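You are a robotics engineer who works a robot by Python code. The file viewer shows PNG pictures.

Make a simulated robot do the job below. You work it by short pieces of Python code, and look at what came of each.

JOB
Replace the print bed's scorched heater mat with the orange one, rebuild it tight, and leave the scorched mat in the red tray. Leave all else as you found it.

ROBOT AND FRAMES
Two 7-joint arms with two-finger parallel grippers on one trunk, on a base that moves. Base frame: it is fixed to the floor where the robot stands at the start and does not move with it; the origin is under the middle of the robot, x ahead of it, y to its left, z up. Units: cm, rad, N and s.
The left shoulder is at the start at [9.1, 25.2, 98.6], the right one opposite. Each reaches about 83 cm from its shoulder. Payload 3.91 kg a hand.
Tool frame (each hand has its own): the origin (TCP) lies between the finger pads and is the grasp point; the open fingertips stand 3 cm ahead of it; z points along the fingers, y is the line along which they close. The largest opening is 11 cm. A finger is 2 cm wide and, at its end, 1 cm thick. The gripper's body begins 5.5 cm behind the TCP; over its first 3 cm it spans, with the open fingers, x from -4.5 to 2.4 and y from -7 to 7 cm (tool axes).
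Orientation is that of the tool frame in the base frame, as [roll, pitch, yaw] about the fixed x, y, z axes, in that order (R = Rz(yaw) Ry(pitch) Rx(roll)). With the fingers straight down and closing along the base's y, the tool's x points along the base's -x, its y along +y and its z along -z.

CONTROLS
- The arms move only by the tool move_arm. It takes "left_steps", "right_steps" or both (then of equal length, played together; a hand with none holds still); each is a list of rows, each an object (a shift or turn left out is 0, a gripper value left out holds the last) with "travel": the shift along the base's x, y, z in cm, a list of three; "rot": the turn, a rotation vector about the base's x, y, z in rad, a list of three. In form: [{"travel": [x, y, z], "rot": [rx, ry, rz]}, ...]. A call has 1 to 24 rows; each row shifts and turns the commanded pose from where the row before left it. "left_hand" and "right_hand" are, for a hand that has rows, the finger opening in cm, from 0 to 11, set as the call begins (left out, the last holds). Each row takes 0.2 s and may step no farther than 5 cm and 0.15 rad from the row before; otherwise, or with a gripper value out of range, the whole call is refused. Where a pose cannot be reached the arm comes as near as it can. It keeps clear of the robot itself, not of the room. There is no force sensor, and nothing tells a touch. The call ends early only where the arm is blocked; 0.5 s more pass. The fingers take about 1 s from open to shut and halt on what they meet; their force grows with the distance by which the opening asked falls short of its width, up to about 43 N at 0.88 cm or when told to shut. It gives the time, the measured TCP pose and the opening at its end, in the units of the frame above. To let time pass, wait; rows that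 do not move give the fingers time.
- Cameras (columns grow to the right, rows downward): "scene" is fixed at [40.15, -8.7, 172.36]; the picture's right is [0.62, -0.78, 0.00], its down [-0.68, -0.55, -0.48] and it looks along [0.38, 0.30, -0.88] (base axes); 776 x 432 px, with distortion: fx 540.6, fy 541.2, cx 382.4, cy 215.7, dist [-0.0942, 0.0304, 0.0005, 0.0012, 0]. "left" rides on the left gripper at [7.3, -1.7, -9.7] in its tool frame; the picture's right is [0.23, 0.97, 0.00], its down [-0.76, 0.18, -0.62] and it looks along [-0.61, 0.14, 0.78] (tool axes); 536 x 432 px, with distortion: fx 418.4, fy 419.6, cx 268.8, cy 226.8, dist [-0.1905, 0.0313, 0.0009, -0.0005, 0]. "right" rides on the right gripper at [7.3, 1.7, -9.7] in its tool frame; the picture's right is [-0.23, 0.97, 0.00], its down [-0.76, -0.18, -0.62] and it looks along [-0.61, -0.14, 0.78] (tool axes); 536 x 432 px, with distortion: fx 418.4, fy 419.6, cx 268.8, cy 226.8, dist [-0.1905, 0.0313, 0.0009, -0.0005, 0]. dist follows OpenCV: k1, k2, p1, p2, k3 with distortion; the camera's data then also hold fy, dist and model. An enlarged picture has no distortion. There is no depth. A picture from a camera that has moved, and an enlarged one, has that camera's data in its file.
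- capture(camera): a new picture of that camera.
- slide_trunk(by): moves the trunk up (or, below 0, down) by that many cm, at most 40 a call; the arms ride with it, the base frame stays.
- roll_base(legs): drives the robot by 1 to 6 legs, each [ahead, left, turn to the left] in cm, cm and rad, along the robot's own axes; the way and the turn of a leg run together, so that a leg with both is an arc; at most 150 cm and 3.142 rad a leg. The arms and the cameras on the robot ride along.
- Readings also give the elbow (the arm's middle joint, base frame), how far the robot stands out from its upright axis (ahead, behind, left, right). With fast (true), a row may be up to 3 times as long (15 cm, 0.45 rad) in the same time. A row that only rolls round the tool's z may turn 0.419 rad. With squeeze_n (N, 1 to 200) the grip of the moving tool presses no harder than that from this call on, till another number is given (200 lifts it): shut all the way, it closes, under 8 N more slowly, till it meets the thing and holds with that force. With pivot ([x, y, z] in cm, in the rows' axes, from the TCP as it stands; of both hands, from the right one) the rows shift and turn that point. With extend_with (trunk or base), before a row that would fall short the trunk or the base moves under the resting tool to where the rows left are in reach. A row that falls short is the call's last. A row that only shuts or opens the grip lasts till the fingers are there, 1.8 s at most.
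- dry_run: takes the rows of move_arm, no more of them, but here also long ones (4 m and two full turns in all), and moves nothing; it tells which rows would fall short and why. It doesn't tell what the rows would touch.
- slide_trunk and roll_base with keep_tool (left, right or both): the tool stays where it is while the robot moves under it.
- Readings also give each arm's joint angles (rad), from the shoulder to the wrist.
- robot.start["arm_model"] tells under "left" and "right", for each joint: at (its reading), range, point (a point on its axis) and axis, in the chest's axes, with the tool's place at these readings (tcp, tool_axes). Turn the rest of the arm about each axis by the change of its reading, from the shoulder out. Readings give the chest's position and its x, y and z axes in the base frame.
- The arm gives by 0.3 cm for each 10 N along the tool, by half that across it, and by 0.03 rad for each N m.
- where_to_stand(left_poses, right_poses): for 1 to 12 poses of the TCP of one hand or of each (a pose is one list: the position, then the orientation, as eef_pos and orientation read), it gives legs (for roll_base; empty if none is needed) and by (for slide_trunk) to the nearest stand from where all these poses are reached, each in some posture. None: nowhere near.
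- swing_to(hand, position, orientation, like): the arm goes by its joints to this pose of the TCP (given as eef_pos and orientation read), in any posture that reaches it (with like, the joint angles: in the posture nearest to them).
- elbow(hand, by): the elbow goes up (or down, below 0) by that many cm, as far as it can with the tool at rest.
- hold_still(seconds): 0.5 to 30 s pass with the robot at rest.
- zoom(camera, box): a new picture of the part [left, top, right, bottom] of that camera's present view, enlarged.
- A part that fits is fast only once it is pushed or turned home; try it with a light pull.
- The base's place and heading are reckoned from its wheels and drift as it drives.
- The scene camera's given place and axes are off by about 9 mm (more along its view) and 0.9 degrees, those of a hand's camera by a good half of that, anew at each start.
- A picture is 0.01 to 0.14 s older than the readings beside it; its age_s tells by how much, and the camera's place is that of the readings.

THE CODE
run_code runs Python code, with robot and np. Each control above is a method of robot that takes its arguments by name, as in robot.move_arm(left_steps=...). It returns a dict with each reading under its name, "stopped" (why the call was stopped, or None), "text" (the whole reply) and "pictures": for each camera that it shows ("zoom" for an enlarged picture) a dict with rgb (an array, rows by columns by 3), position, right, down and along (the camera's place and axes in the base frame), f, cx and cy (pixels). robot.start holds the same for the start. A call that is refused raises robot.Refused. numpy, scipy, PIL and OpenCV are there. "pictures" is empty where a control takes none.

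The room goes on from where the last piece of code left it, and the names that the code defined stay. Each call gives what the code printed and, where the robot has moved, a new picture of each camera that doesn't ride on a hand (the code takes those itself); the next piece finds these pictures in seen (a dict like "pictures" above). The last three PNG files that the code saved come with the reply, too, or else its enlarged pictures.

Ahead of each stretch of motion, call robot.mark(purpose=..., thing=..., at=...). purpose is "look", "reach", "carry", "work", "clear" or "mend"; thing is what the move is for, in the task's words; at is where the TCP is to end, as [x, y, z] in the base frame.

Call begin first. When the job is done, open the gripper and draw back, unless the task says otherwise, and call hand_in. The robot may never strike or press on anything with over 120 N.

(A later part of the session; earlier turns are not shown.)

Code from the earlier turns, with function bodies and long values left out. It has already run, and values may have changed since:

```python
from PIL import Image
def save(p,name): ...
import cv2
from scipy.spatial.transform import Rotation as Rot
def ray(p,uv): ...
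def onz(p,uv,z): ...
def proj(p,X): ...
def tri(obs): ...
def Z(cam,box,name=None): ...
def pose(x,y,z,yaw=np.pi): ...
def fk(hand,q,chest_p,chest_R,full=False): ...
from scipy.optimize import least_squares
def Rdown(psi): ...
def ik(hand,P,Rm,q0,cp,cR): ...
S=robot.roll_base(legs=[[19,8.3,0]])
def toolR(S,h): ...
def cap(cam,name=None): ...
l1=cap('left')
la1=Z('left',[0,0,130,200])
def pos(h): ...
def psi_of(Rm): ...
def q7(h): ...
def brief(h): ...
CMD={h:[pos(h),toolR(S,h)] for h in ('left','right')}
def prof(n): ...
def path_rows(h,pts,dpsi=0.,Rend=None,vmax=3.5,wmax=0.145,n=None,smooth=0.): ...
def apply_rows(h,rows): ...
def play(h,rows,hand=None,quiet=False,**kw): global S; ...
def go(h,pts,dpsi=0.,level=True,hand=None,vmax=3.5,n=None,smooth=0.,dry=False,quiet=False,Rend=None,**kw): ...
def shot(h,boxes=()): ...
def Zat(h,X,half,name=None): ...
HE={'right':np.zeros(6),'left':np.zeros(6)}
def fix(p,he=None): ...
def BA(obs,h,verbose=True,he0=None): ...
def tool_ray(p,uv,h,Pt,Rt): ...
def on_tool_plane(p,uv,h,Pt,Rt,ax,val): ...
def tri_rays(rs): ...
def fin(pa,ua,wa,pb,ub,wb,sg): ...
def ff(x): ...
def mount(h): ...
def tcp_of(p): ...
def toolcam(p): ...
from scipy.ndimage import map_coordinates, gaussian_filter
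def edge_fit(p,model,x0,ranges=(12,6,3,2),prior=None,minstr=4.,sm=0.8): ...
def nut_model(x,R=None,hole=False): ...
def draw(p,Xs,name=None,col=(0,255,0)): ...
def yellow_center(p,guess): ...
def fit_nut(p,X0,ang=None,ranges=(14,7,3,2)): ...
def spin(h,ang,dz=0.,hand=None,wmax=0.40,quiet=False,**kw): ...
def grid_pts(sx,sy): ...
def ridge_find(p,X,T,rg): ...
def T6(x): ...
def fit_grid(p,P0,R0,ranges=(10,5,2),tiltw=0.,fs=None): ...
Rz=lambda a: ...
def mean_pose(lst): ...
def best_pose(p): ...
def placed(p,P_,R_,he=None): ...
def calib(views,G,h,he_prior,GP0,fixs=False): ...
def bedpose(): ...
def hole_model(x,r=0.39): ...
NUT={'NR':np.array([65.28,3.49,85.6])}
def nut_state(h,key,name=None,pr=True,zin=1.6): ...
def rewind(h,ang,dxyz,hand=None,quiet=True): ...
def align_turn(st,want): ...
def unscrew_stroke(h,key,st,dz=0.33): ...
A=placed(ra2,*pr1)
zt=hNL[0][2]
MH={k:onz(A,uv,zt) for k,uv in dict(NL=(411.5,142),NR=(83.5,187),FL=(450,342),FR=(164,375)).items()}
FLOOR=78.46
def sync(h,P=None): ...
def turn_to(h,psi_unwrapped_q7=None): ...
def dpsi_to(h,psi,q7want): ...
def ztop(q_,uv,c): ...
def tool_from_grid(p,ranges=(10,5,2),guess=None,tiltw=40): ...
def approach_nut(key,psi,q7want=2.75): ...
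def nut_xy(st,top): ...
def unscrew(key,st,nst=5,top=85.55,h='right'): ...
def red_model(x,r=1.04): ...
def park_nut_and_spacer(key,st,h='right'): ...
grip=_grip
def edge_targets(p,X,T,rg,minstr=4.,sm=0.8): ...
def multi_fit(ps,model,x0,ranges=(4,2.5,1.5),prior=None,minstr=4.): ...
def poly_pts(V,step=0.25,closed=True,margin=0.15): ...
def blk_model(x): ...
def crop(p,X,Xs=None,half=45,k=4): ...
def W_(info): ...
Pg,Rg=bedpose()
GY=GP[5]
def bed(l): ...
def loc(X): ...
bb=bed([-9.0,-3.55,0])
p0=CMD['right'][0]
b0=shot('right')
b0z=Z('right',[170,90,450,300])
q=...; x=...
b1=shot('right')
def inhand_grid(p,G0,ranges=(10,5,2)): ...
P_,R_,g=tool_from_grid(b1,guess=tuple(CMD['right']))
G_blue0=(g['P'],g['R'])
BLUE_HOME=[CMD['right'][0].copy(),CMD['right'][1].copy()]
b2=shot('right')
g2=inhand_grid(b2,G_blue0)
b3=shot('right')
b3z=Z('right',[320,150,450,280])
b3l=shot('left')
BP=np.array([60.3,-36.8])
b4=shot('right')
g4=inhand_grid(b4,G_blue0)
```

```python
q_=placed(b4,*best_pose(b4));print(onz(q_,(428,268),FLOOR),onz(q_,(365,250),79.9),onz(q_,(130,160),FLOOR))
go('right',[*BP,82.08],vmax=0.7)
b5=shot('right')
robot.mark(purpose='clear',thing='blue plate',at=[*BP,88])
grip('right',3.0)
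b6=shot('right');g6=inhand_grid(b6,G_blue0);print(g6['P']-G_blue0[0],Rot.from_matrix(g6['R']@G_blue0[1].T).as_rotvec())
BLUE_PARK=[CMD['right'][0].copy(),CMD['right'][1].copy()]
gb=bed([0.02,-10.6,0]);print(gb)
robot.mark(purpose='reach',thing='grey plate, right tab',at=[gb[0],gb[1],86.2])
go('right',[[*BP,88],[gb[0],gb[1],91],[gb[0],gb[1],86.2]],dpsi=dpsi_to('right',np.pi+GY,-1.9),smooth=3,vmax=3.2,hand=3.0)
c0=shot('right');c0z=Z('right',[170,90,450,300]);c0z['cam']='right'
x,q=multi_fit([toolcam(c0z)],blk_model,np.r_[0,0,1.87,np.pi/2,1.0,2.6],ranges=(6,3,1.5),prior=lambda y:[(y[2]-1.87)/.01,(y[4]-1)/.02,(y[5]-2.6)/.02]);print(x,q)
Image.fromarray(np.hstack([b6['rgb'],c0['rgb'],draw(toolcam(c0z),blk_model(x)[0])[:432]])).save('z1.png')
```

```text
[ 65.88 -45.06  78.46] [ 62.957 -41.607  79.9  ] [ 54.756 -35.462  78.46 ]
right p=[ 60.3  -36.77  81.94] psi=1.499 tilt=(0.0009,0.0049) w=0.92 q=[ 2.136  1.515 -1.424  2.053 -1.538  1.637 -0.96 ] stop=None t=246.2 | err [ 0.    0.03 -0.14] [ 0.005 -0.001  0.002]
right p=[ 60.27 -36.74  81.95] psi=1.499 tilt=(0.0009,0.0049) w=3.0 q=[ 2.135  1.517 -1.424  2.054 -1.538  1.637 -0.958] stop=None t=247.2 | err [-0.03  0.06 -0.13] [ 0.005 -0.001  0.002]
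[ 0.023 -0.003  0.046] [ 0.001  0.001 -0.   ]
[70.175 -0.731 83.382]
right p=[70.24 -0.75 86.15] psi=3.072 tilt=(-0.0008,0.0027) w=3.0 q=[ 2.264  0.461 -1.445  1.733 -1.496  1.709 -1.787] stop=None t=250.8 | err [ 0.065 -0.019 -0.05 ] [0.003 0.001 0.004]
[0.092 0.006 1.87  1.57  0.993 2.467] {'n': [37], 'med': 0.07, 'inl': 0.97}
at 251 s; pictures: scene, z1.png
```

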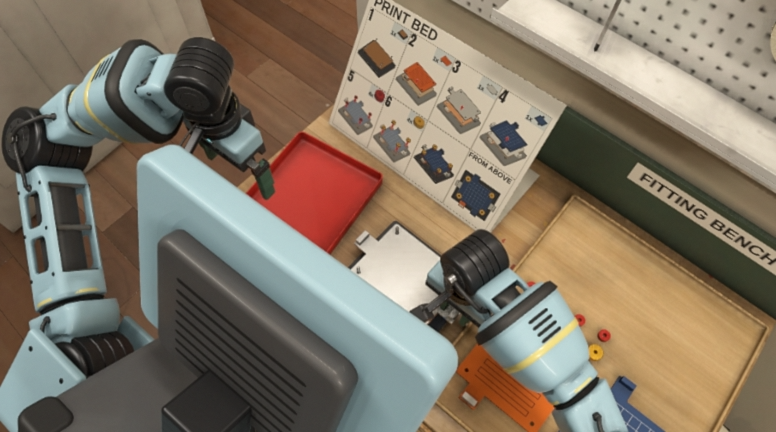

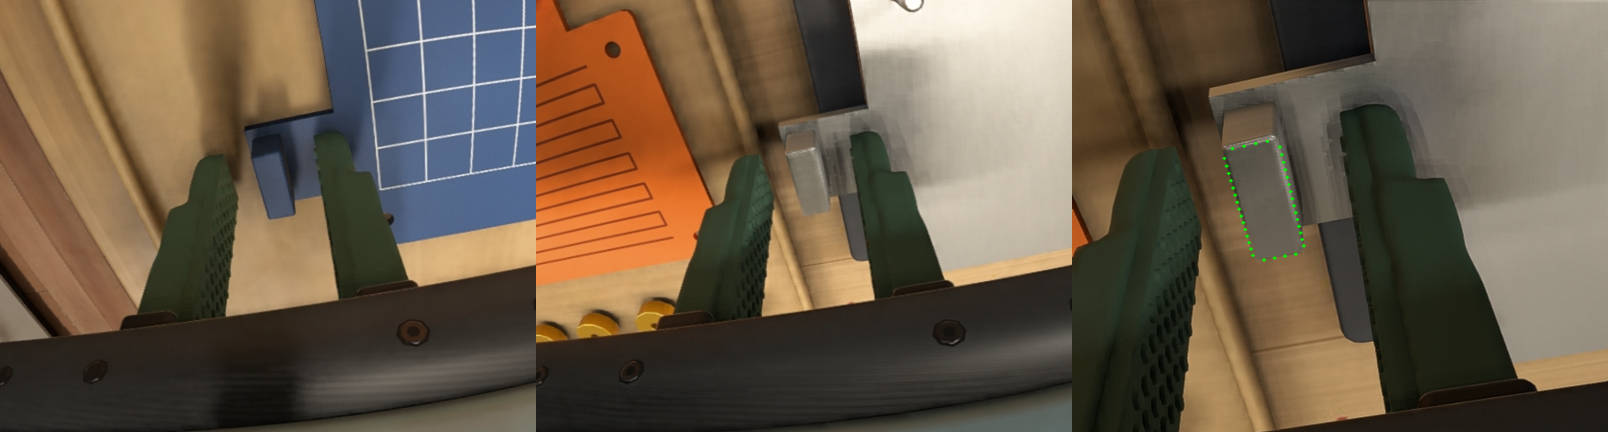

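```python
grip('right',0)
c1=shot('right');c1s=Z('scene',[340,205,480,300])
GRAY_HOME=[CMD['right'][0].copy(),CMD['right'][1].copy()]
robot.mark(purpose='carry',thing='grey plate: lift it off and hold it aside',at=[70,-40,93])
go('right',GRAY_HOME[0]+[0,0,2.95],vmax=0.7)
c2=shot('right');c2z=Z('right',[300,0,450,120]);c2z['cam']='right';c2s=Z('scene',[340,205,480,300],'z2.png');c2l=shot('left')
GRAY_ABOVE=[CMD['right'][0].copy(),CMD['right'][1].copy()]
Image.fromarray(np.hstack([c1['rgb'],c2['rgb'],c2z['rgb'][:432]])).save('z1.png')
```

```text
right p=[70.24 -0.76 86.17] psi=3.072 tilt=(-0.0008,0.0027) w=0.98 q=[ 2.265  0.461 -1.445  1.733 -1.496  1.709 -1.787] stop=None t=251.5 | err [ 0.065 -0.029 -0.03 ] [0.003 0.001 0.004]
right p=[70.16 -0.76 89.1 ] psi=3.072 tilt=(-0.0010,0.0007) w=0.97 q=[ 2.307  0.452 -1.412  1.71  -1.452  1.756 -1.792] stop=None t=253.0 | err [-0.015 -0.029 -0.05 ] [0.001 0.001 0.004]
at 253 s; pictures: scene, z2.png, z1.png
```

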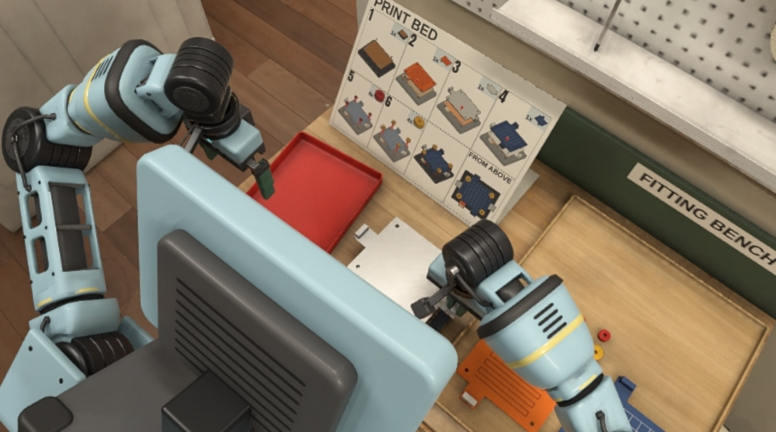

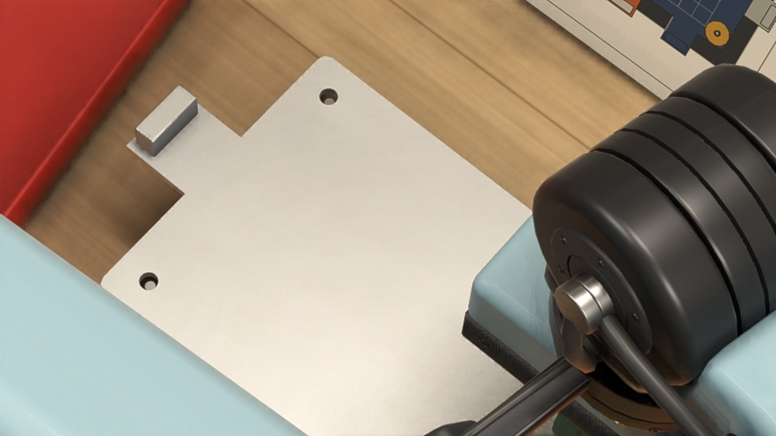

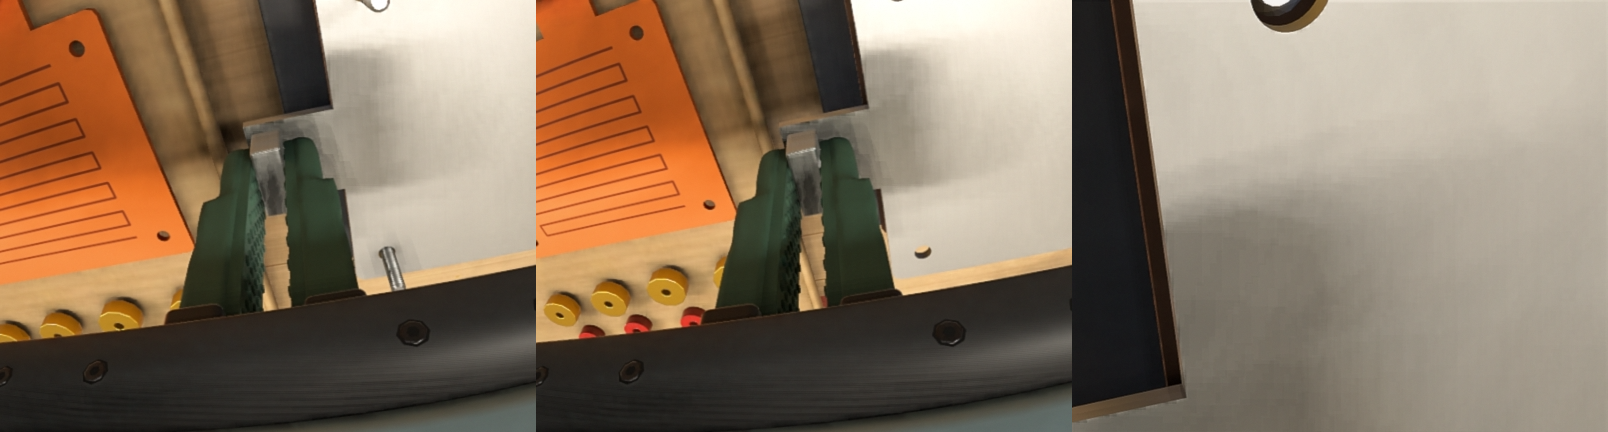

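```python
def play2(rl,rr,lh=None,rh=None,**kw):
    global S
    for i in range(0,len(rl),24):
        a=dict(left_steps=rl[i:i+24],right_steps=rr[i:i+24])
        if lh is not None:a['left_hand']=float(lh)
        if rh is not None:a['right_hand']=float(rh)
        S=robot.move_arm(**a,**kw);apply_rows('left',rl[i:i+24]);apply_rows('right',rr[i:i+24])
        if S['stopped']: print('STOPPED',S['text']);raise RuntimeError('stopped')
    for h in ('left','right'): print(brief(h),'| err',pos(h)-CMD[h][0],Rot.from_matrix(toolR(S,h)@CMD[h][1].T).as_rotvec())
l2=shot('left');l2z=Z('left',[0,0,130,200]);l2z['cam']='left'
CMD['left']=list(mean_pose([best_pose(l2),best_pose(l1),best_pose(b3l)]));print(CMD['left'][0])
g0=CMD['right'][0]
rr=path_rows('right',[[g0[0],g0[1],92.5],[70,-40,93]],dpsi=-0.4,n=17,smooth=2.5)
dl=dpsi_to('left',2.45,0.8)
rl=path_rows('left',[[60,23,97]],dpsi=dl,Rend=Rdown(2.45),n=17)
print(robot.dry_run(left_steps=rl,right_steps=rr)['text'])
play2(rl,rr,lh=5.0)
m1=shot('left');m1f=Z('left',[0,0,536,432]);m1f['cam']='left';save(m1,'z1.png')
ms=Z('scene',[340,205,480,300],'z2.png')
```

```text
[ 62.329  36.625 104.629]
every row is in reach
left p=[60.03 23.   97.06] psi=2.452 tilt=(-0.0026,0.0000) w=4.97 q=[ 2.541  0.682 -1.401  2.059  1.99  -1.775  0.75 ] stop=None t=257.4 | err [0.03 0.   0.06] [0.    0.003 0.002]
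right p=[ 70.08 -39.98  92.84] psi=2.669 tilt=(-0.0006,0.0010) w=0.97 q=[ 2.407  1.215 -1.445  1.543 -1.504  1.887 -2.323] stop=None t=257.4 | err [ 0.08  0.02 -0.16] [0.001 0.001 0.001]
at 257 s; pictures: scene, z1.png, z2.png
```

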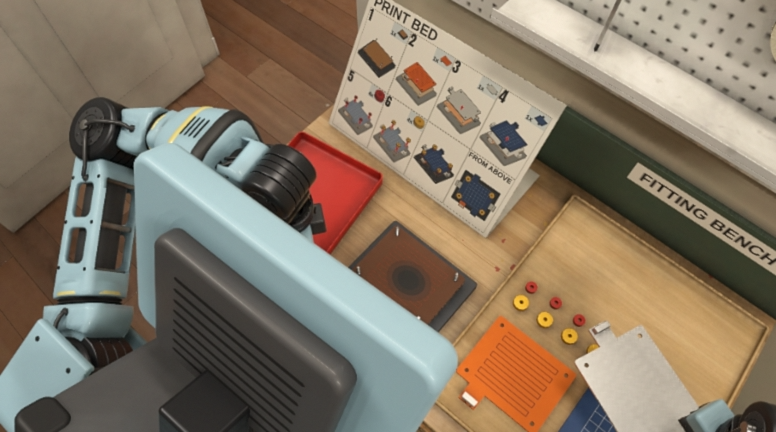

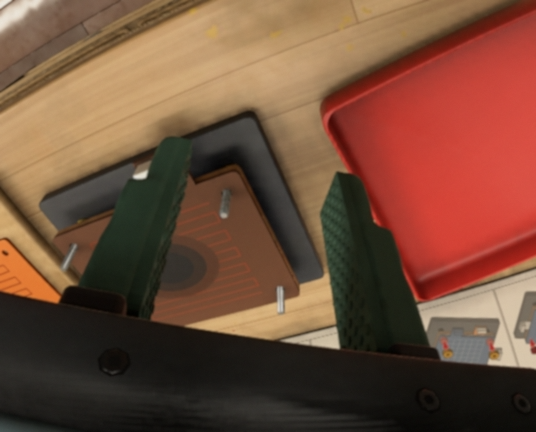

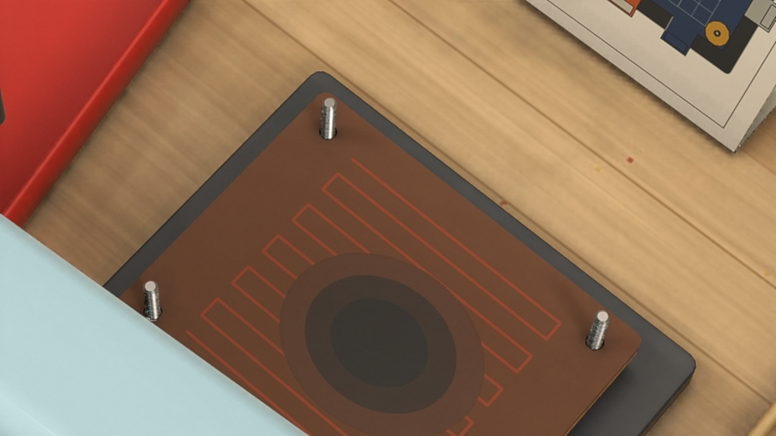

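```python
mb=bed([-9.0,3.55,0]);print(mb)
robot.mark(purpose='reach',thing='scorched heater mat, tab',at=[mb[0],mb[1],85.8])
go('left',[mb[0],mb[1],90],dpsi=dpsi_to('left',np.pi/2+GY,0),hand=3.6)
m2=shot('left');m2f=Z('left',[0,0,536,432]);m2f['cam']='left';m2z=Z('left',[200,0,470,220]);m2z['cam']='left'
m1c=cv2.resize(m1f['rgb'][100:340,30:330],None,fx=3,fy=3,interpolation=cv2.INTER_CUBIC)
Image.fromarray(np.hstack([m2['rgb'],m2z['rgb'][:432]])).save('z1.png');Image.fromarray(m1c).save('z2.png');save(dict(l2z),'z3.png')
```

```text
[62.219 14.043 83.382]
left p=[62.18 14.02 89.87] psi=1.496 tilt=(-0.0027,-0.0008) w=3.54 q=[ 2.346  0.419 -1.417  1.95   1.773 -1.716 -0.096] stop=None t=259.5 | err [-0.039 -0.023 -0.13 ] [-0.001  0.003 -0.001]
at 259 s; pictures: scene, z1.png, z2.png, z3.png
```

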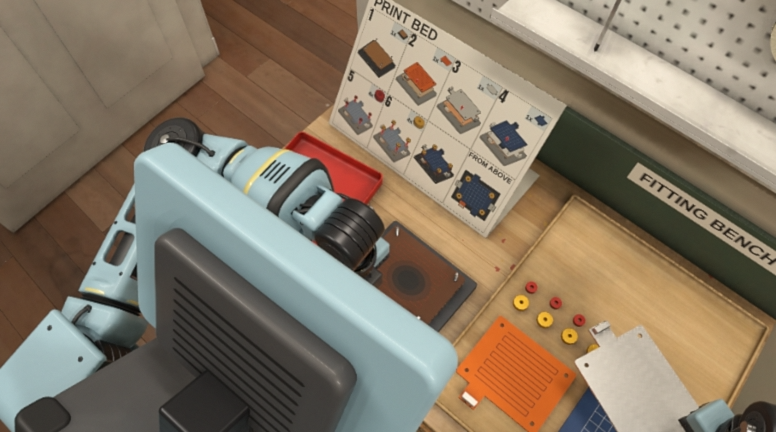

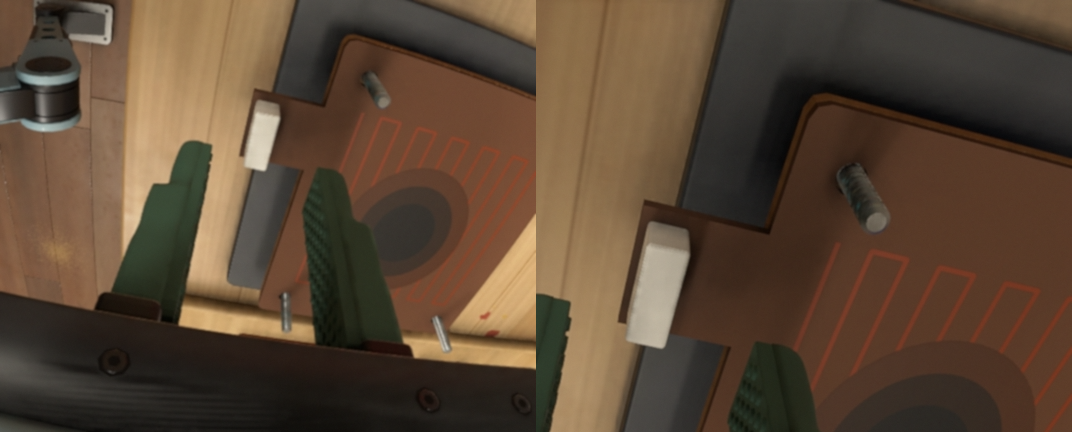

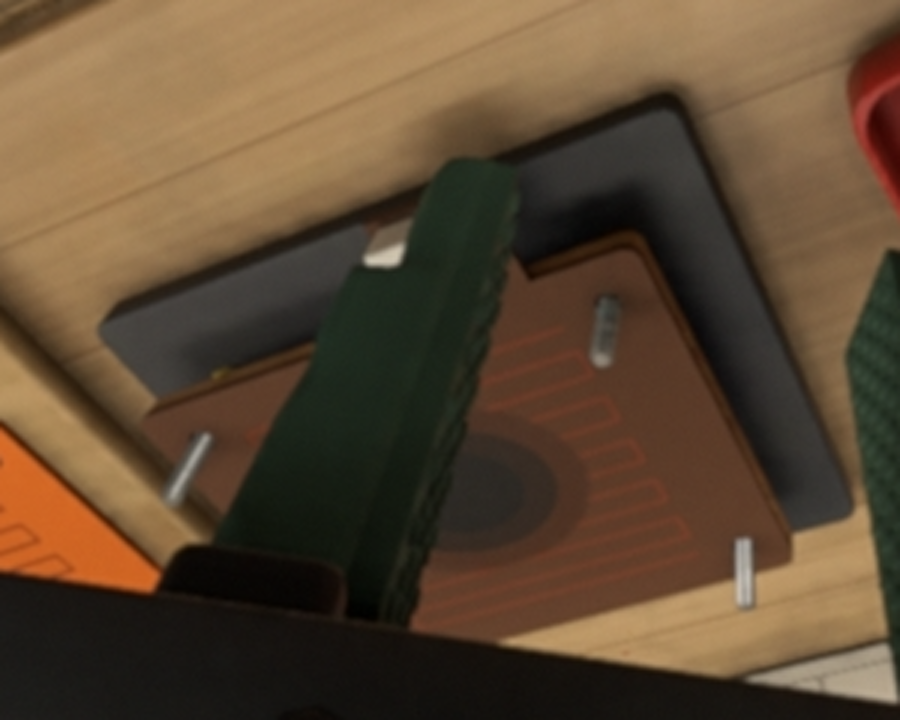

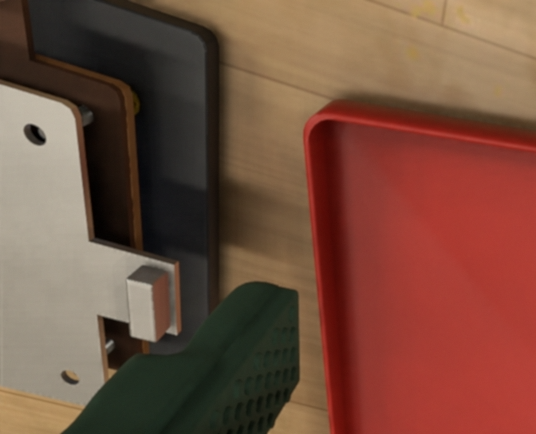

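```python
STUD={k:np.r_[NUT[k][:2],85.18] for k in NUT};print(STUD)
la1['cam']='left'
pl1=mean_pose([best_pose(l2),best_pose(l1),best_pose(b3l)])
pm1=mean_pose([best_pose(m1),(np.array([60,23,97.]),Rdown(2.45))]);pm2=mean_pose([best_pose(m2),tuple(CMD['left'])])
cc=lambda u,v:(30+(u+.5)/3-.5,100+(v+.5)/3-.5)
lo=[(m1f,1,STUD['NL'],cc(603,357)),(m1f,1,STUD['FL'],cc(746,603)),(m1f,1,STUD['NR'],cc(174,497)),
    (m2z,2,STUD['NL'],(340,221)),(m2,2,STUD['NR'],(287,328)),(m2,2,STUD['FR'],(447,349)),
    (la1,0,np.r_[NUT['NL'][:2],85.55],(38,133)),(la1,0,np.r_[NUT['FL'][:2],85.55],(71,377)),
    (m2z,2,np.r_[mb[:2],83.95],(122,297))]
base=[pl1,pm1,pm2]
def f(x):
    d=x[6:].reshape(3,6);r=[]
    for p,k,X,uv in lo:
        q=placed(p,base[k][0]+d[k,:3],Rot.from_rotvec(d[k,3:]).as_matrix()@base[k][1],x[:6])
        r.append((proj(q,X)[0]-uv)*418/p['f']/0.8)
    return np.r_[np.concatenate(r),(d/np.array([.05]*3+[.002]*3)).ravel(),x[:3]/.35,x[3:6]/.007]
s=least_squares(f,np.zeros(24));HE['left']=s.x[:6];print(mount('left')[1]@s.x[:3],s.x[3:6]*1e3,s.fun[:18].round(1));print(s.x[6:].reshape(3,6))
zb_=pm2[0][2]-83.95
x,q=multi_fit([toolcam(m2z)],blk_model,np.r_[0,0,zb_,np.pi/2,1.0,2.6],ranges=(6,3,1.5),prior=lambda y:[(y[2]-zb_)/.01,(y[4]-1)/.02,(y[5]-2.6)/.02]);print(x,q)
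fl=Z('left',[160,120,380,260]);fl['cam']='left'
Xf=np.array([[sx,sy*S['left_width']/2,3.0] for sx in (-1,1) for sy in (-1,1)])
Image.fromarray(np.hstack([draw(toolcam(m2z),blk_model(x)[0]),draw(toolcam(fl),Xf)])).save('z1.png')
```

```text
{'NR': array([65.28,  3.49, 85.18]), 'FR': array([75.693,  2.81 , 85.18 ]), 'FL': array([76.647, 16.317, 85.18 ]), 'NL': array([66.256, 17.057, 85.18 ])}
[ 0.598  0.011 -0.027] [-5.453  8.916 -6.603] [ 0.1 -0.   0.4 -0.  -0.7  0.4 -0.3  0.3 -0.4  1.1  0.7 -0.7  0.2  1.1  0.1 -1.3  0.3 -0.9]
[[ 0.013  0.016 -0.02   0.001  0.     0.   ]
 [-0.006 -0.012  0.022 -0.001 -0.    -0.   ]
 [-0.001  0.029 -0.002 -0.     0.     0.001]]
[-0.082 -0.072  5.995  1.567  1.096  2.629] {'n': [36], 'med': 0.08, 'inl': 0.97}
at 259 s; pictures: z1.png
```

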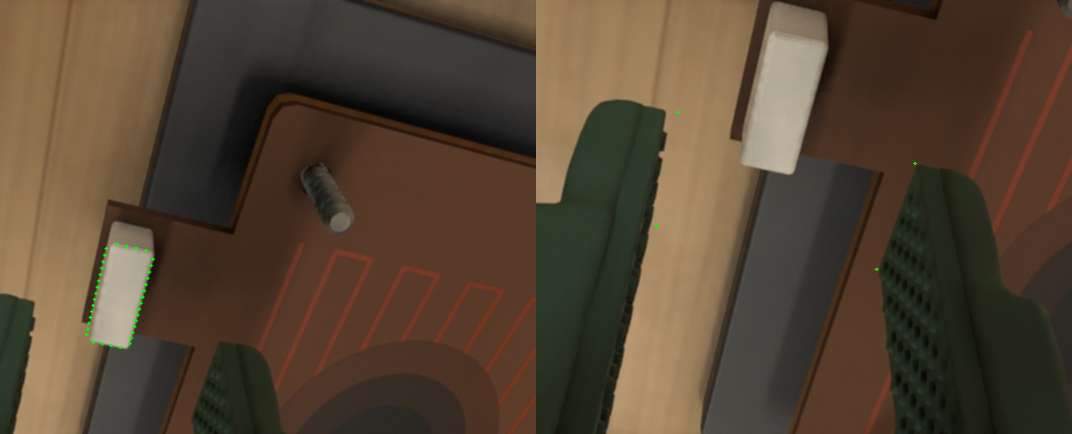

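```python
go('left',[mb[0],mb[1]-0.03,85.78],vmax=1.8,hand=3.0)
m3=shot('left');m3z=Z('left',[200,0,470,220]);m3z['cam']='left'
x,q=multi_fit([toolcam(m3z)],blk_model,np.r_[0,0,1.83,np.pi/2,1.0,2.6],ranges=(6,3,1.5),prior=lambda y:[(y[2]-1.83)/.01,(y[4]-1)/.02,(y[5]-2.6)/.02]);print(x,q)
assert abs(x[0])<0.4 and abs(x[1])<0.3
grip('left',0)
m4=shot('left');m4z=Z('left',[200,0,470,220]);m4z['cam']='left';m4f=Z('left',[0,0,536,432]);m4f['cam']='left';m4s=Z('scene',[340,205,480,300])
MAT_HOME=[CMD['left'][0].copy(),CMD['left'][1].copy()]
robot.mark(purpose='carry',thing='scorched heater mat to the red tray',at=[66.5,40,82.5])
go('left',MAT_HOME[0]+[0,0,3.35],vmax=0.7)
m5=shot('left');m5z=Z('left',[200,0,470,220]);m5z['cam']='left';m5f=Z('left',[0,0,536,432]);m5f['cam']='left';m5s=Z('scene',[340,205,480,300],'z2.png')
MAT_ABOVE=[CMD['left'][0].copy(),CMD['left'][1].copy()]
Image.fromarray(np.hstack([m4['rgb'],m5['rgb'],m5z['rgb'][:432]])).save('z1.png')
```

```text
left p=[62.23 13.98 85.85] psi=1.496 tilt=(-0.0025,0.0012) w=2.94 q=[ 2.274  0.426 -1.464  1.977  1.686 -1.669 -0.089] stop=None t=260.6 | err [ 0.011 -0.033  0.07 ] [ 0.001  0.003 -0.001]
[-0.087 -0.09   1.83   1.567  0.95   2.6  ] {'n': [29], 'med': 0.18, 'inl': 0.86}
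left p=[62.25 13.98 85.87] psi=1.496 tilt=(-0.0003,0.0010) w=0.89 q=[ 2.274  0.426 -1.464  1.977  1.682 -1.669 -0.087] stop=None t=261.4 | err [ 0.031 -0.033  0.09 ] [ 0.001  0.    -0.001]
left p=[62.22 13.88 88.98] psi=1.494 tilt=(-0.0056,0.0004) w=0.89 q=[ 2.32   0.417 -1.415  1.95   1.751 -1.719 -0.094] stop=None t=262.9 | err [ 0.001 -0.133 -0.15 ] [ 0.     0.006 -0.003]
at 263 s; pictures: scene, z2.png, z1.png
```

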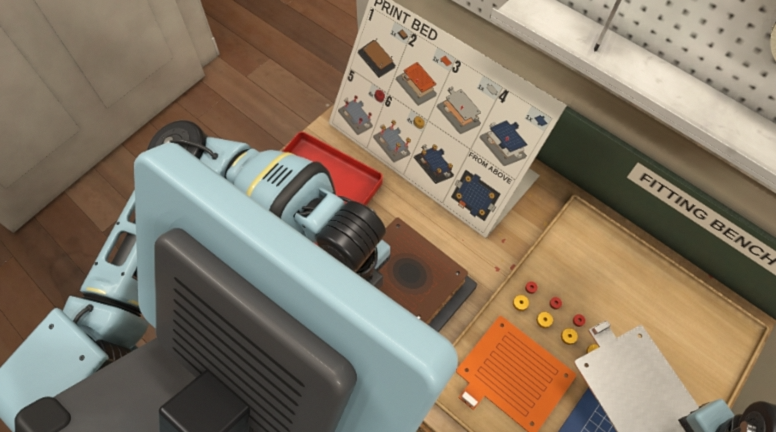

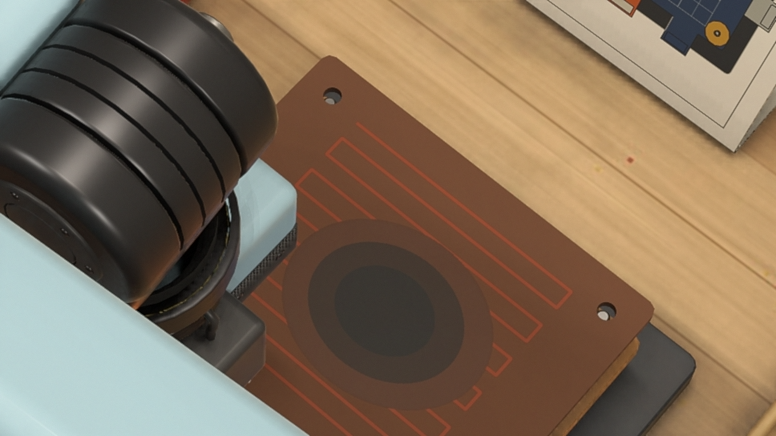

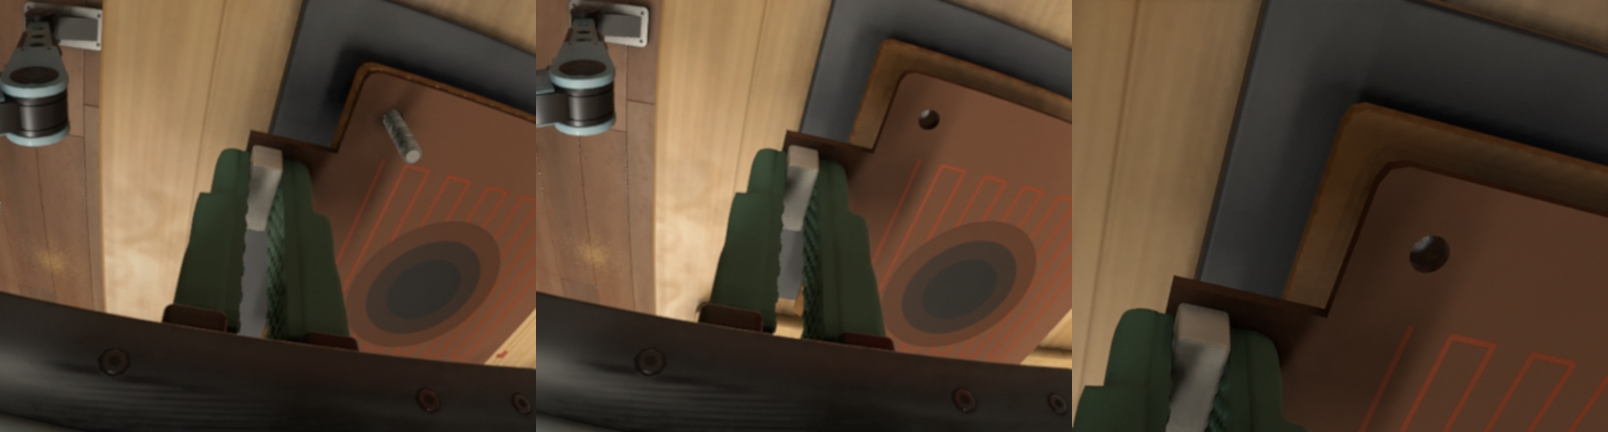

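```python
l1p=placed(l1,*pl1);m1p=placed(m1,*pm1)
Image.fromarray(cv2.resize(l1['rgb'][10:290,90:390],None,fx=3,fy=3,interpolation=cv2.INTER_CUBIC)).save('z1.png')
Image.fromarray(cv2.resize(m1['rgb'][0:320,300:536],None,fx=3,fy=3,interpolation=cv2.INTER_CUBIC)).save('z2.png')
a=tri([(l1p,(115,40)),(m1p,(323,106))]);b=tri([(l1p,(126,243)),(m1p,(418,299))]);print(a,b)
zr=(a[0][2]+b[0][2])/2
for uv in [(115,38),(366,69),(317,262),(125,243)]: print('rim',onz(l1p,uv,zr))
for uv in [(139,221),(305,243)]: 
    for z in (78.0,78.5): print('floor',z,onz(l1p,uv,z))
```

```text
(array([64.745, 25.092, 80.319]), [0.485, 0.485]) (array([88.026, 26.672, 79.166]), [0.078, 0.078])
rim [65.222 24.66  79.743]
rim [62.988 45.546 79.743]
rim [85.126 48.323 79.743]
rim [87.585 26.634 79.743]
floor 78.0 [85.507 27.72  78.   ]
floor 78.5 [85.08  27.819 78.5  ]
floor 78.0 [84.129 46.698 78.   ]
floor 78.5 [83.72  46.536 78.5  ]
at 263 s; pictures: z1.png, z2.png
```

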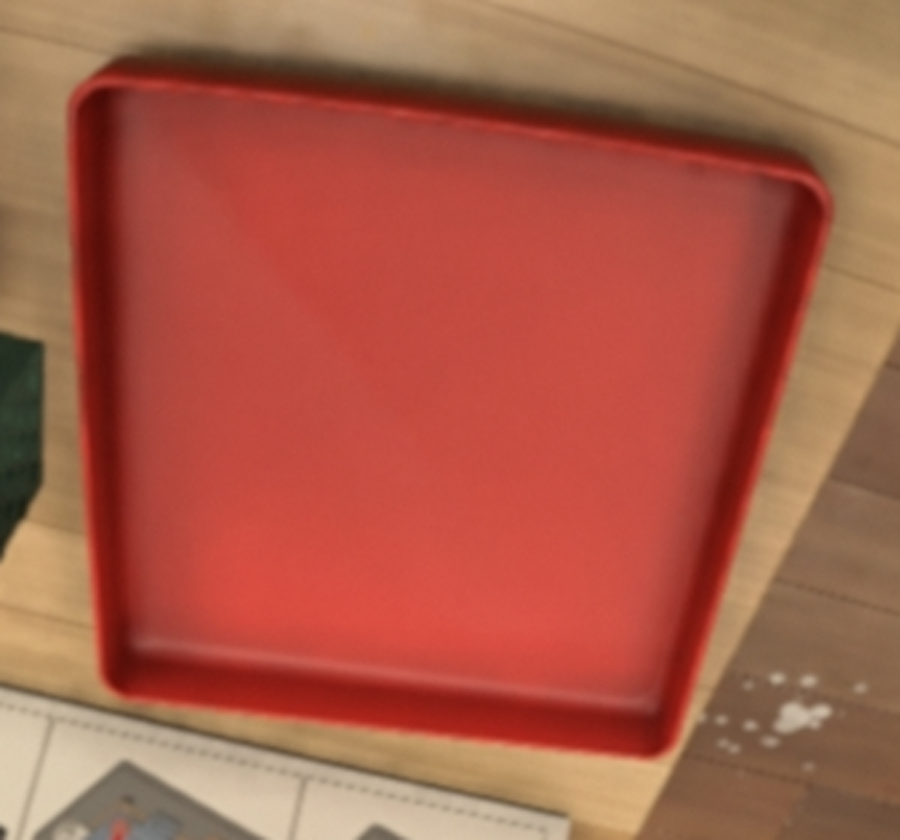

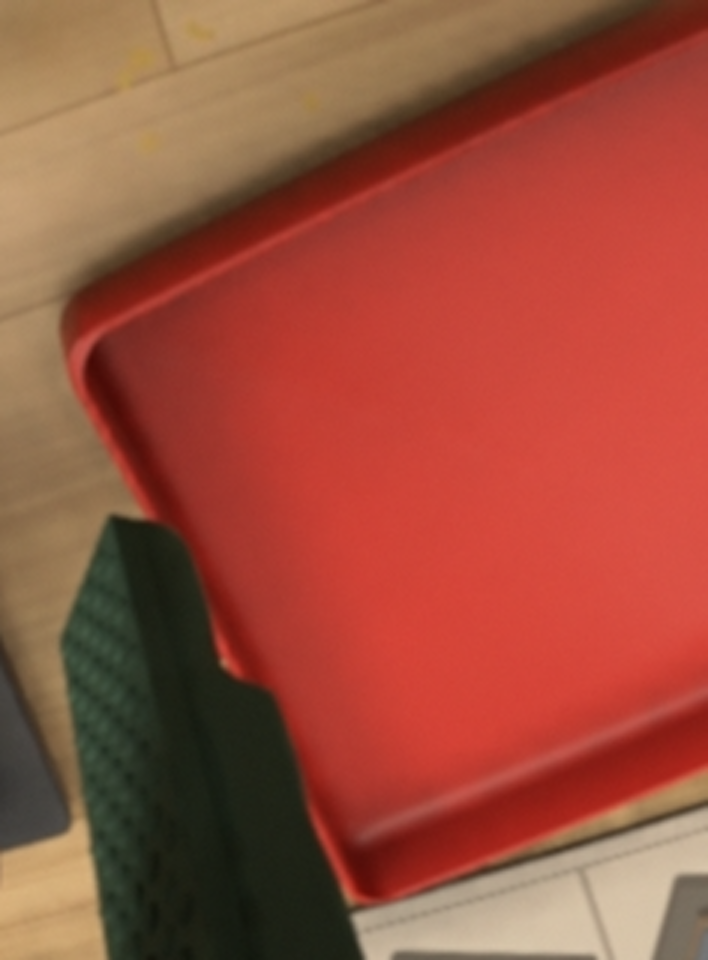

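```python
RP=np.array([67.9,39.1])
robot.mark(purpose='carry',thing='scorched heater mat to the red tray',at=[*RP,82.1])
p0=CMD['left'][0]
go('left',[[p0[0],p0[1],91.2],[*RP,89.5],[*RP,84.3]],dpsi=dpsi_to('left',np.pi/2+0.10,-0.6),smooth=2,vmax=2.8)
m6=shot('left');save(m6,'z1.png');Z('scene',[220,120,400,275],'z2.png')
```

```text
left p=[67.99 39.1  84.06] psi=1.669 tilt=(-0.0009,0.0029) w=0.89 q=[ 2.164  1.051 -1.401  1.946  1.602 -1.707 -0.581] stop=None t=266.1 | err [ 0.09  0.   -0.24] [ 0.003  0.001 -0.002]
at 266 s; pictures: scene, z1.png, z2.png
```

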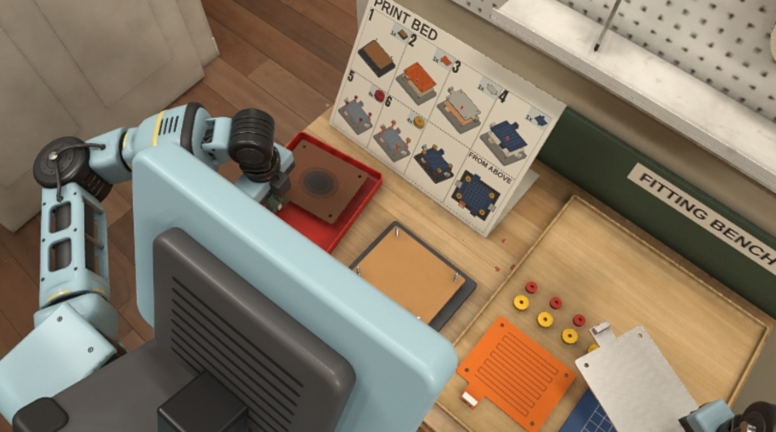

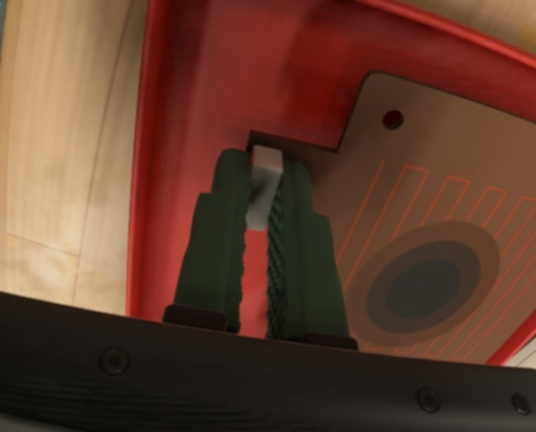

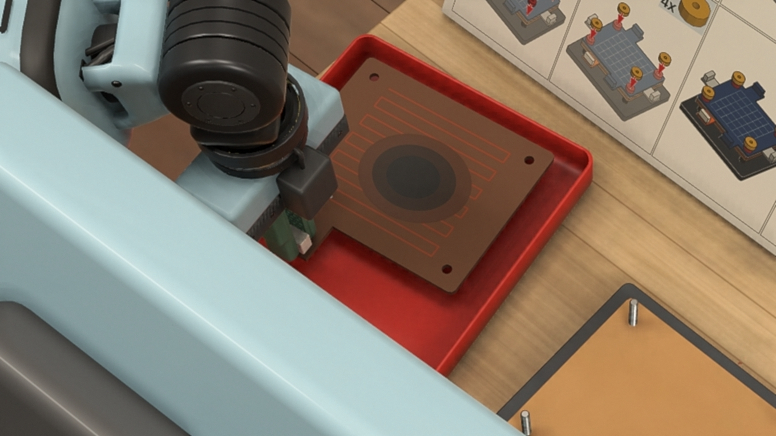

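```python
go('left',[*RP,82.3],vmax=0.8)
m7=shot('left');m7z=Z('left',[200,0,470,220])
robot.mark(purpose='clear',thing='scorched heater mat',at=[*RP,89])
grip('left',2.6)
m8=shot('left');m8z=Z('left',[200,0,470,220])
OC=np.mean(list(MH.values()),0);OY=-0.067;ob=OC+Rz(OY)@[-9,3.55,0];print(ob)
robot.mark(purpose='reach',thing='orange heater mat, tab',at=[ob[0],ob[1],82.1])
CMD['left'][0]=CMD['left'][0]+[0.03,0,-0.1]
pts=[[*RP,91],[ob[0],ob[1]+2,91],[ob[0],ob[1],88],[ob[0],ob[1],85.5]]
dl=dpsi_to('left',np.pi/2+OY,0)
go('left',pts,dpsi=dl,smooth=3,vmax=3.5,dry=True)
print(robot.dry_run(left_steps=[{'travel':[0,0,8]},{'travel':[float(ob[0]-RP[0]),float(ob[1]-RP[1]),0],'rot':[0,0,float(dl)]},{'travel':[0,0,-8.2]}])['text'])
Image.fromarray(np.hstack([m7z['rgb'],m8z['rgb']])).save('z1.png')
```

```text
left p=[68.02 38.95 82.27] psi=1.670 tilt=(0.0005,0.0011) w=0.89 q=[ 2.124  1.056 -1.412  1.951  1.569 -1.669 -0.585] stop=None t=267.3 | err [ 0.12 -0.15 -0.03] [ 0.001 -0.    -0.001]
left p=[67.99 39.15 82.32] psi=1.670 tilt=(0.0005,0.0011) w=2.63 q=[ 2.126  1.054 -1.412  1.95   1.571 -1.67  -0.585] stop=None t=268.3 | err [0.09 0.05 0.02] [ 0.001 -0.    -0.001]
[ 60.544 -10.601  78.846]
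19 left hand would fall short: row 17, 18 (row 17: the arm would meet the robot's body; short by 3.1 cm and 0.0 rad; no clear posture reaches the last pose from here; it does with the base -7.1 cm ahead and -7.1 to the left; it does with the tool turned by [-0.192, -0.175, 0.0] rad about the base axes; with extend_with the robot looks for a place from which the rows are in reach)
left hand would fall short: row 2, 3 (row 2: the arm would meet the robot's body; short by 4.4 cm and 0.017 rad; no clear posture reaches the last pose from here; it does with the base -7.1 cm ahead and -7.1 to the left; it does with the tool turned by [-0.192, -0.175, 0.0] rad about the base axes; with extend_with the robot looks for a place from which the rows are in reach)
at 268 s; pictures: scene, z1.png
```

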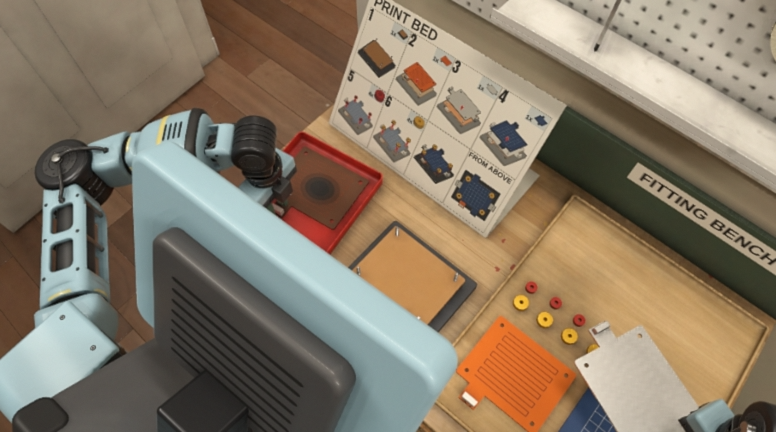

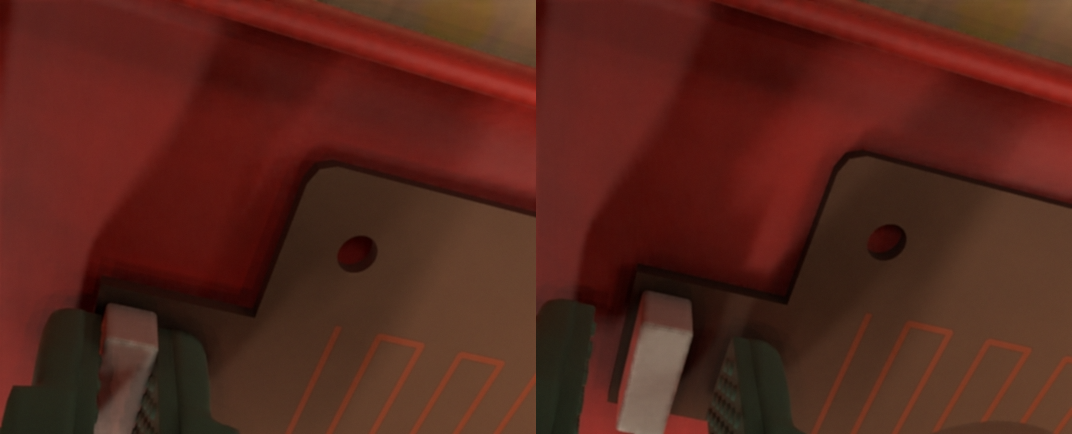

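```python
def Rlean(psi,a):
    # lean the hand toward its camera side by a, about the closing axis
    return Rdown(psi)@Rot.from_rotvec([0,-a,0]).as_matrix()
print(Rlean(np.pi/2,0.3)[:,2])
def dry(h,poses):
    P0,R0=CMD[h];rows=[]
    for P,Rm in poses:
        rows.append({'travel':[float(v) for v in np.array(P)-P0],'rot':[float(v) for v in Rot.from_matrix(Rm@R0.T).as_rotvec()]});P0,R0=np.array(P),Rm
    return robot.dry_run(**{h+'_steps':rows})['text']
for a in (0.15,0.2,0.25,0.3,0.35,0.4):
    Rm=Rlean(np.pi/2+OY,a);tip=np.r_[ob[:2],79.3];T0=tip-3*Rm[:,2]
    print(a,T0,dry('left',[([*RP,91],CMD['left'][1]),(T0+[0,4,9],Rm),(T0+[0,0,5],Rm),(T0,Rm),(T0+[0,0,8],Rm)])[:260])
```

```text
[-0.    -0.296 -0.955]
0.15 [ 60.574 -10.154  82.266] left hand would fall short: row 5 (row 5: the arm would meet the robot's body; short by 3.2 cm and 0.0 rad; the last pose is in reach with the trunk moved by 5.0 cm; with extend_with the robot looks for a place from which the rows are in reach)
0.2 [ 60.584 -10.007  82.24 ] every row is in reach
0.25 [60.593 -9.861 82.207] every row is in reach
0.3 [60.603 -9.717 82.166] every row is in reach
0.35 [60.613 -9.575 82.118] every row is in reach
0.4 [60.622 -9.436 82.063] every row is in reach
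at 268 s; pictures: scene
```

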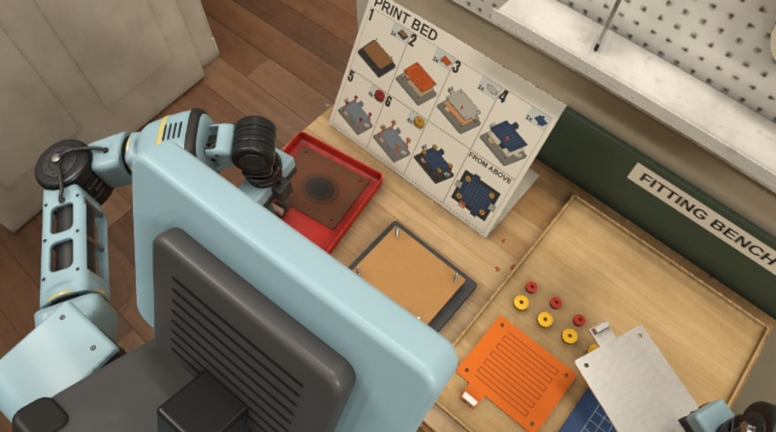

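```python
LEAN=0.25;RO=Rlean(np.pi/2+OY,LEAN);T0=np.r_[ob[:2],79.3]-3*RO[:,2]
robot.mark(purpose='reach',thing='orange heater mat, tab',at=[float(v) for v in T0])
rows=path_rows('left',[[*RP,91],T0+[0,4,8.5],T0+[0,0,3.2]],dpsi=0,Rend=RO,vmax=3.3,smooth=3)
print(len(rows),robot.dry_run(left_steps=rows)['text'])
play('left',rows,hand=3.0)
o1=shot('left');o1z=Z('left',[200,0,470,220]);o1z['cam']='left';o1f=Z('left',[0,0,536,432]);o1f['cam']='left'
Image.fromarray(np.hstack([o1['rgb'],o1z['rgb'][:432]])).save('z1.png')
```

```text
20 every row is in reach
left p=[60.6  -9.98 85.4 ] psi=1.506 tilt=(-0.0187,-0.2486) w=3.0 q=[ 2.243 -0.155 -1.447  1.485  1.597 -1.44   0.005] stop=None t=273.3 | err [ 0.007 -0.119 -0.007] [-0.002  0.003  0.002]
at 273 s; pictures: scene, z1.png
```

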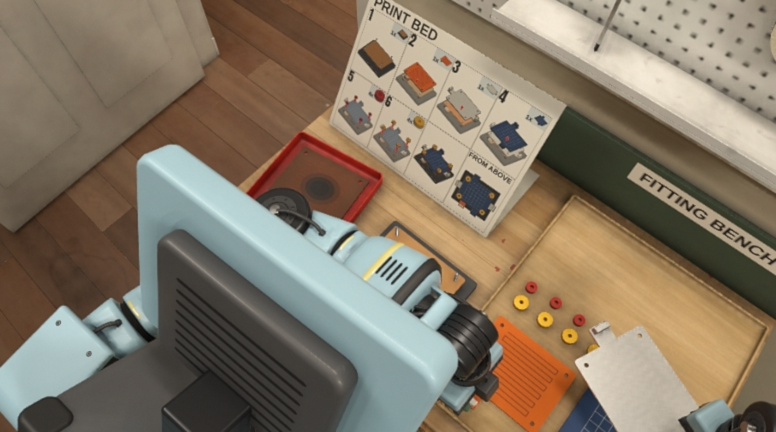

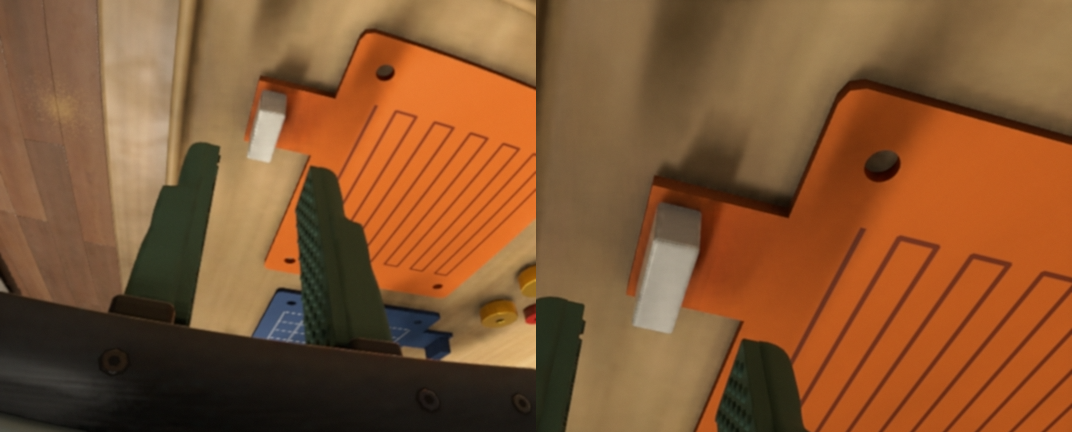

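```python
cs=[(375,154),(120,188),(127,207),(380,172),(384,192),(135,226),(141,243),(389,210),(393,229),(149,260),(155,277),(397,246),(400,263),(162,293),(168,308),(404,279),(407,296),(175,324),(180,339),(411,311),(413,326),(186,353),(191,368),(417,341)]
lc=np.array([Rz(OY).T@(onz(A,uv,zt)-OC) for uv in cs]);print(lc[:,:2].T)
xi=lc[:,0].reshape(12,2).mean(1);print(np.polyfit(np.arange(12)-5.5,xi,1),np.abs(lc[:,1]).mean(),lc[:,1].mean())
```

```text
[[-4.881 -4.92  -4.001 -4.042 -3.095 -3.05  -2.185 -2.211 -1.261 -1.285 -0.375 -0.386  0.505  0.512  1.359  1.371  2.307  2.289  3.171  3.162  4.023
   4.022  4.945  4.919]
 [ 5.256 -5.331 -5.357  5.299  5.285 -5.343 -5.378  5.329  5.324 -5.329 -5.365  5.337  5.308 -5.341 -5.343  5.33   5.3   -5.318 -5.364  5.333  5.277
  -5.348 -5.396  5.31 ]]
[0.893 0.037] 5.329296880564832 -0.021852111389129607
at 273 s; pictures: none, as the robot has not moved
```

```python
def trace_pts():
    X=[];T=[]
    for i in range(12):
        x=(i-5.5)*0.893
        for y in np.linspace(-4.9,4.9,15): X.append([x,y,0]);T.append([0,1,0])
        if i<11:
            y=-5.33 if i%2==0 else 5.33
            for fx in (.3,.5,.7): X.append([x+fx*.893,y,0]);T.append([1,0,0])
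    return np.array(X),np.array(T,float)
TX,TT=trace_pts()
HL={'NL':[-5.195,6.785,0],'NR':[-5.195,-6.785,0],'FL':[5.195,6.785,0],'FR':[5.195,-6.785,0]}
def line_find(p,X,T,rg,dark=True):
    im=p['rgb'].astype(float);H,Wd=im.shape[:2]
    uv=proj(p,X);t=proj(p,X+1e-3*T)-uv;t/=np.linalg.norm(t,axis=1)[:,None];nn=np.stack([-t[:,1],t[:,0]],1)
    dep=(X-p['position'])@p['along'];hw=int(max(2,round(0.14*p['f']/np.median(dep)+0.5)));ss=np.arange(-rg-hw,rg+hw+.01,0.5);pr=0
    for a in (-1.5,0,1.5):
        g=uv[:,None,:]+ss[None,:,None]*nn[:,None,:]+a*t[:,None,:]
        pr=pr+np.stack([map_coordinates(im[...,c],[g[...,1],g[...,0]],order=1,mode='constant') for c in range(3)],-1)/3
    ok=np.zeros(len(X),bool);tg=uv.copy()
    for i in range(len(X)):
        if dep[i]<3 or not(4<uv[i,0]<Wd-5 and 4<uv[i,1]<H-5): continue
        if 'dist' in p and np.linalg.norm(np.cross(X[i]-p['position'],p['along']))/dep[i]>1.05: continue
        r=-pr[i,:,0] if dark else pr[i,:,0]-pr[i,:,1];k=2*hw+np.argmax(r[2*hw:-2*hw]);a,b=pr[i,k-2*hw],pr[i,k+2*hw]
        if not(a[0]>a[1]*1.3 and b[0]>b[1]*1.3 and a[0]>50 and b[0]>50): continue
        bg=max(r[k-2*hw],r[k+2*hw])
        if r[k]<bg+(10 if dark else 7): continue
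        w=np.clip(r[k-2*hw:k+2*hw+1]-(bg+.3*(r[k]-bg)),0,None)
        tg[i]=uv[i]+nn[i]*(w@ss[k-2*hw:k+2*hw+1])/w.sum();ok[i]=True
    return ok,tg,nn
def fit_mat(ps,P0,R0,ranges=(4,2.5,1.5),dark=True,tiltw=5.):
    x=np.zeros(6)
    def pose(x): return P0+x[:3],R0@Rot.from_rotvec(x[3:6]).as_matrix()
    for rg in ranges:
        P_,R_=pose(x);E=[line_find(p,TX@R_.T+P_,TT@R_.T,max(1.5,rg*p['f']/418),dark) for p in ps]
        def f(y):
            P_,R_=pose(y);return np.concatenate([np.sum((proj(p,TX[ok]@R_.T+P_)-tg[ok])*nn[ok],1) for p,(ok,tg,nn) in zip(ps,E) if ok.any()]+[y[3:5]*tiltw,y[:3]*.05])
        s=least_squares(f,x,loss='soft_l1',f_scale=0.4);x=s.x
    P_,R_=pose(x)
    return dict(P=P_,R=R_,n=[int(e[0].sum()) for e in E],med=round(float(np.median(np.abs(s.fun[:-5]))),2))
def mat_overlay(p,g):
    return draw(p,np.vstack([TX]+[hole_model(np.array(v),0.375)[0] for v in HL.values()])@g['R'].T+g['P'])
Pt,Rt=mean_pose([best_pose(o1),tuple(CMD['left'])])
ps=[toolcam(o1f),toolcam(o1z)]
go1=fit_mat(ps,Rt.T@(OC-Pt),Rt.T@Rz(OY));print(go1['n'],go1['med'])
print('mat centre',Pt+Rt@go1['P'],Rot.from_matrix(Rt@go1['R']).as_rotvec(),'expected',OC,OY)
print('block from tool in base axes',Rt@(go1['P']+go1['R']@[-9,3.55,0]),'wanted',np.r_[ob[:2],78.85]-CMD['left'][0])
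# scorched mat in hand, at home
ps2=[toolcam(m4f),toolcam(m4z)];Ph,Rh=MAT_HOME
gs=fit_mat(ps2,Rh.T@(bed([0,0,82.55-Pg[2]])-Ph),Rh.T@Rz(GY),dark=False);print(gs['n'],gs['med'],'scorched centre',Ph+Rh@gs['P'],Rot.from_matrix(Rh@gs['R']).as_rotvec(),'studs centre',np.mean(list(STUD.values()),0))
Image.fromarray(np.hstack([mat_overlay(ps[0],go1),mat_overlay(ps[1],go1),mat_overlay(ps2[0],gs)])).save('z1.png')
```

```text
[174, 77] 0.18
mat centre [ 69.234 -14.613  79.028] [ 0.006 -0.004 -0.06 ] expected [ 69.286 -14.746  78.846] -0.067
block from tool in base axes [-0.099 -0.639 -6.419] wanted [-0.05  -0.741 -6.557]
[103, 23] 0.16 scorched centre [70.879  9.917 82.813] [ 0.005 -0.009 -0.067] studs centre [70.969  9.918 85.18 ]
at 273 s; pictures: z1.png
```

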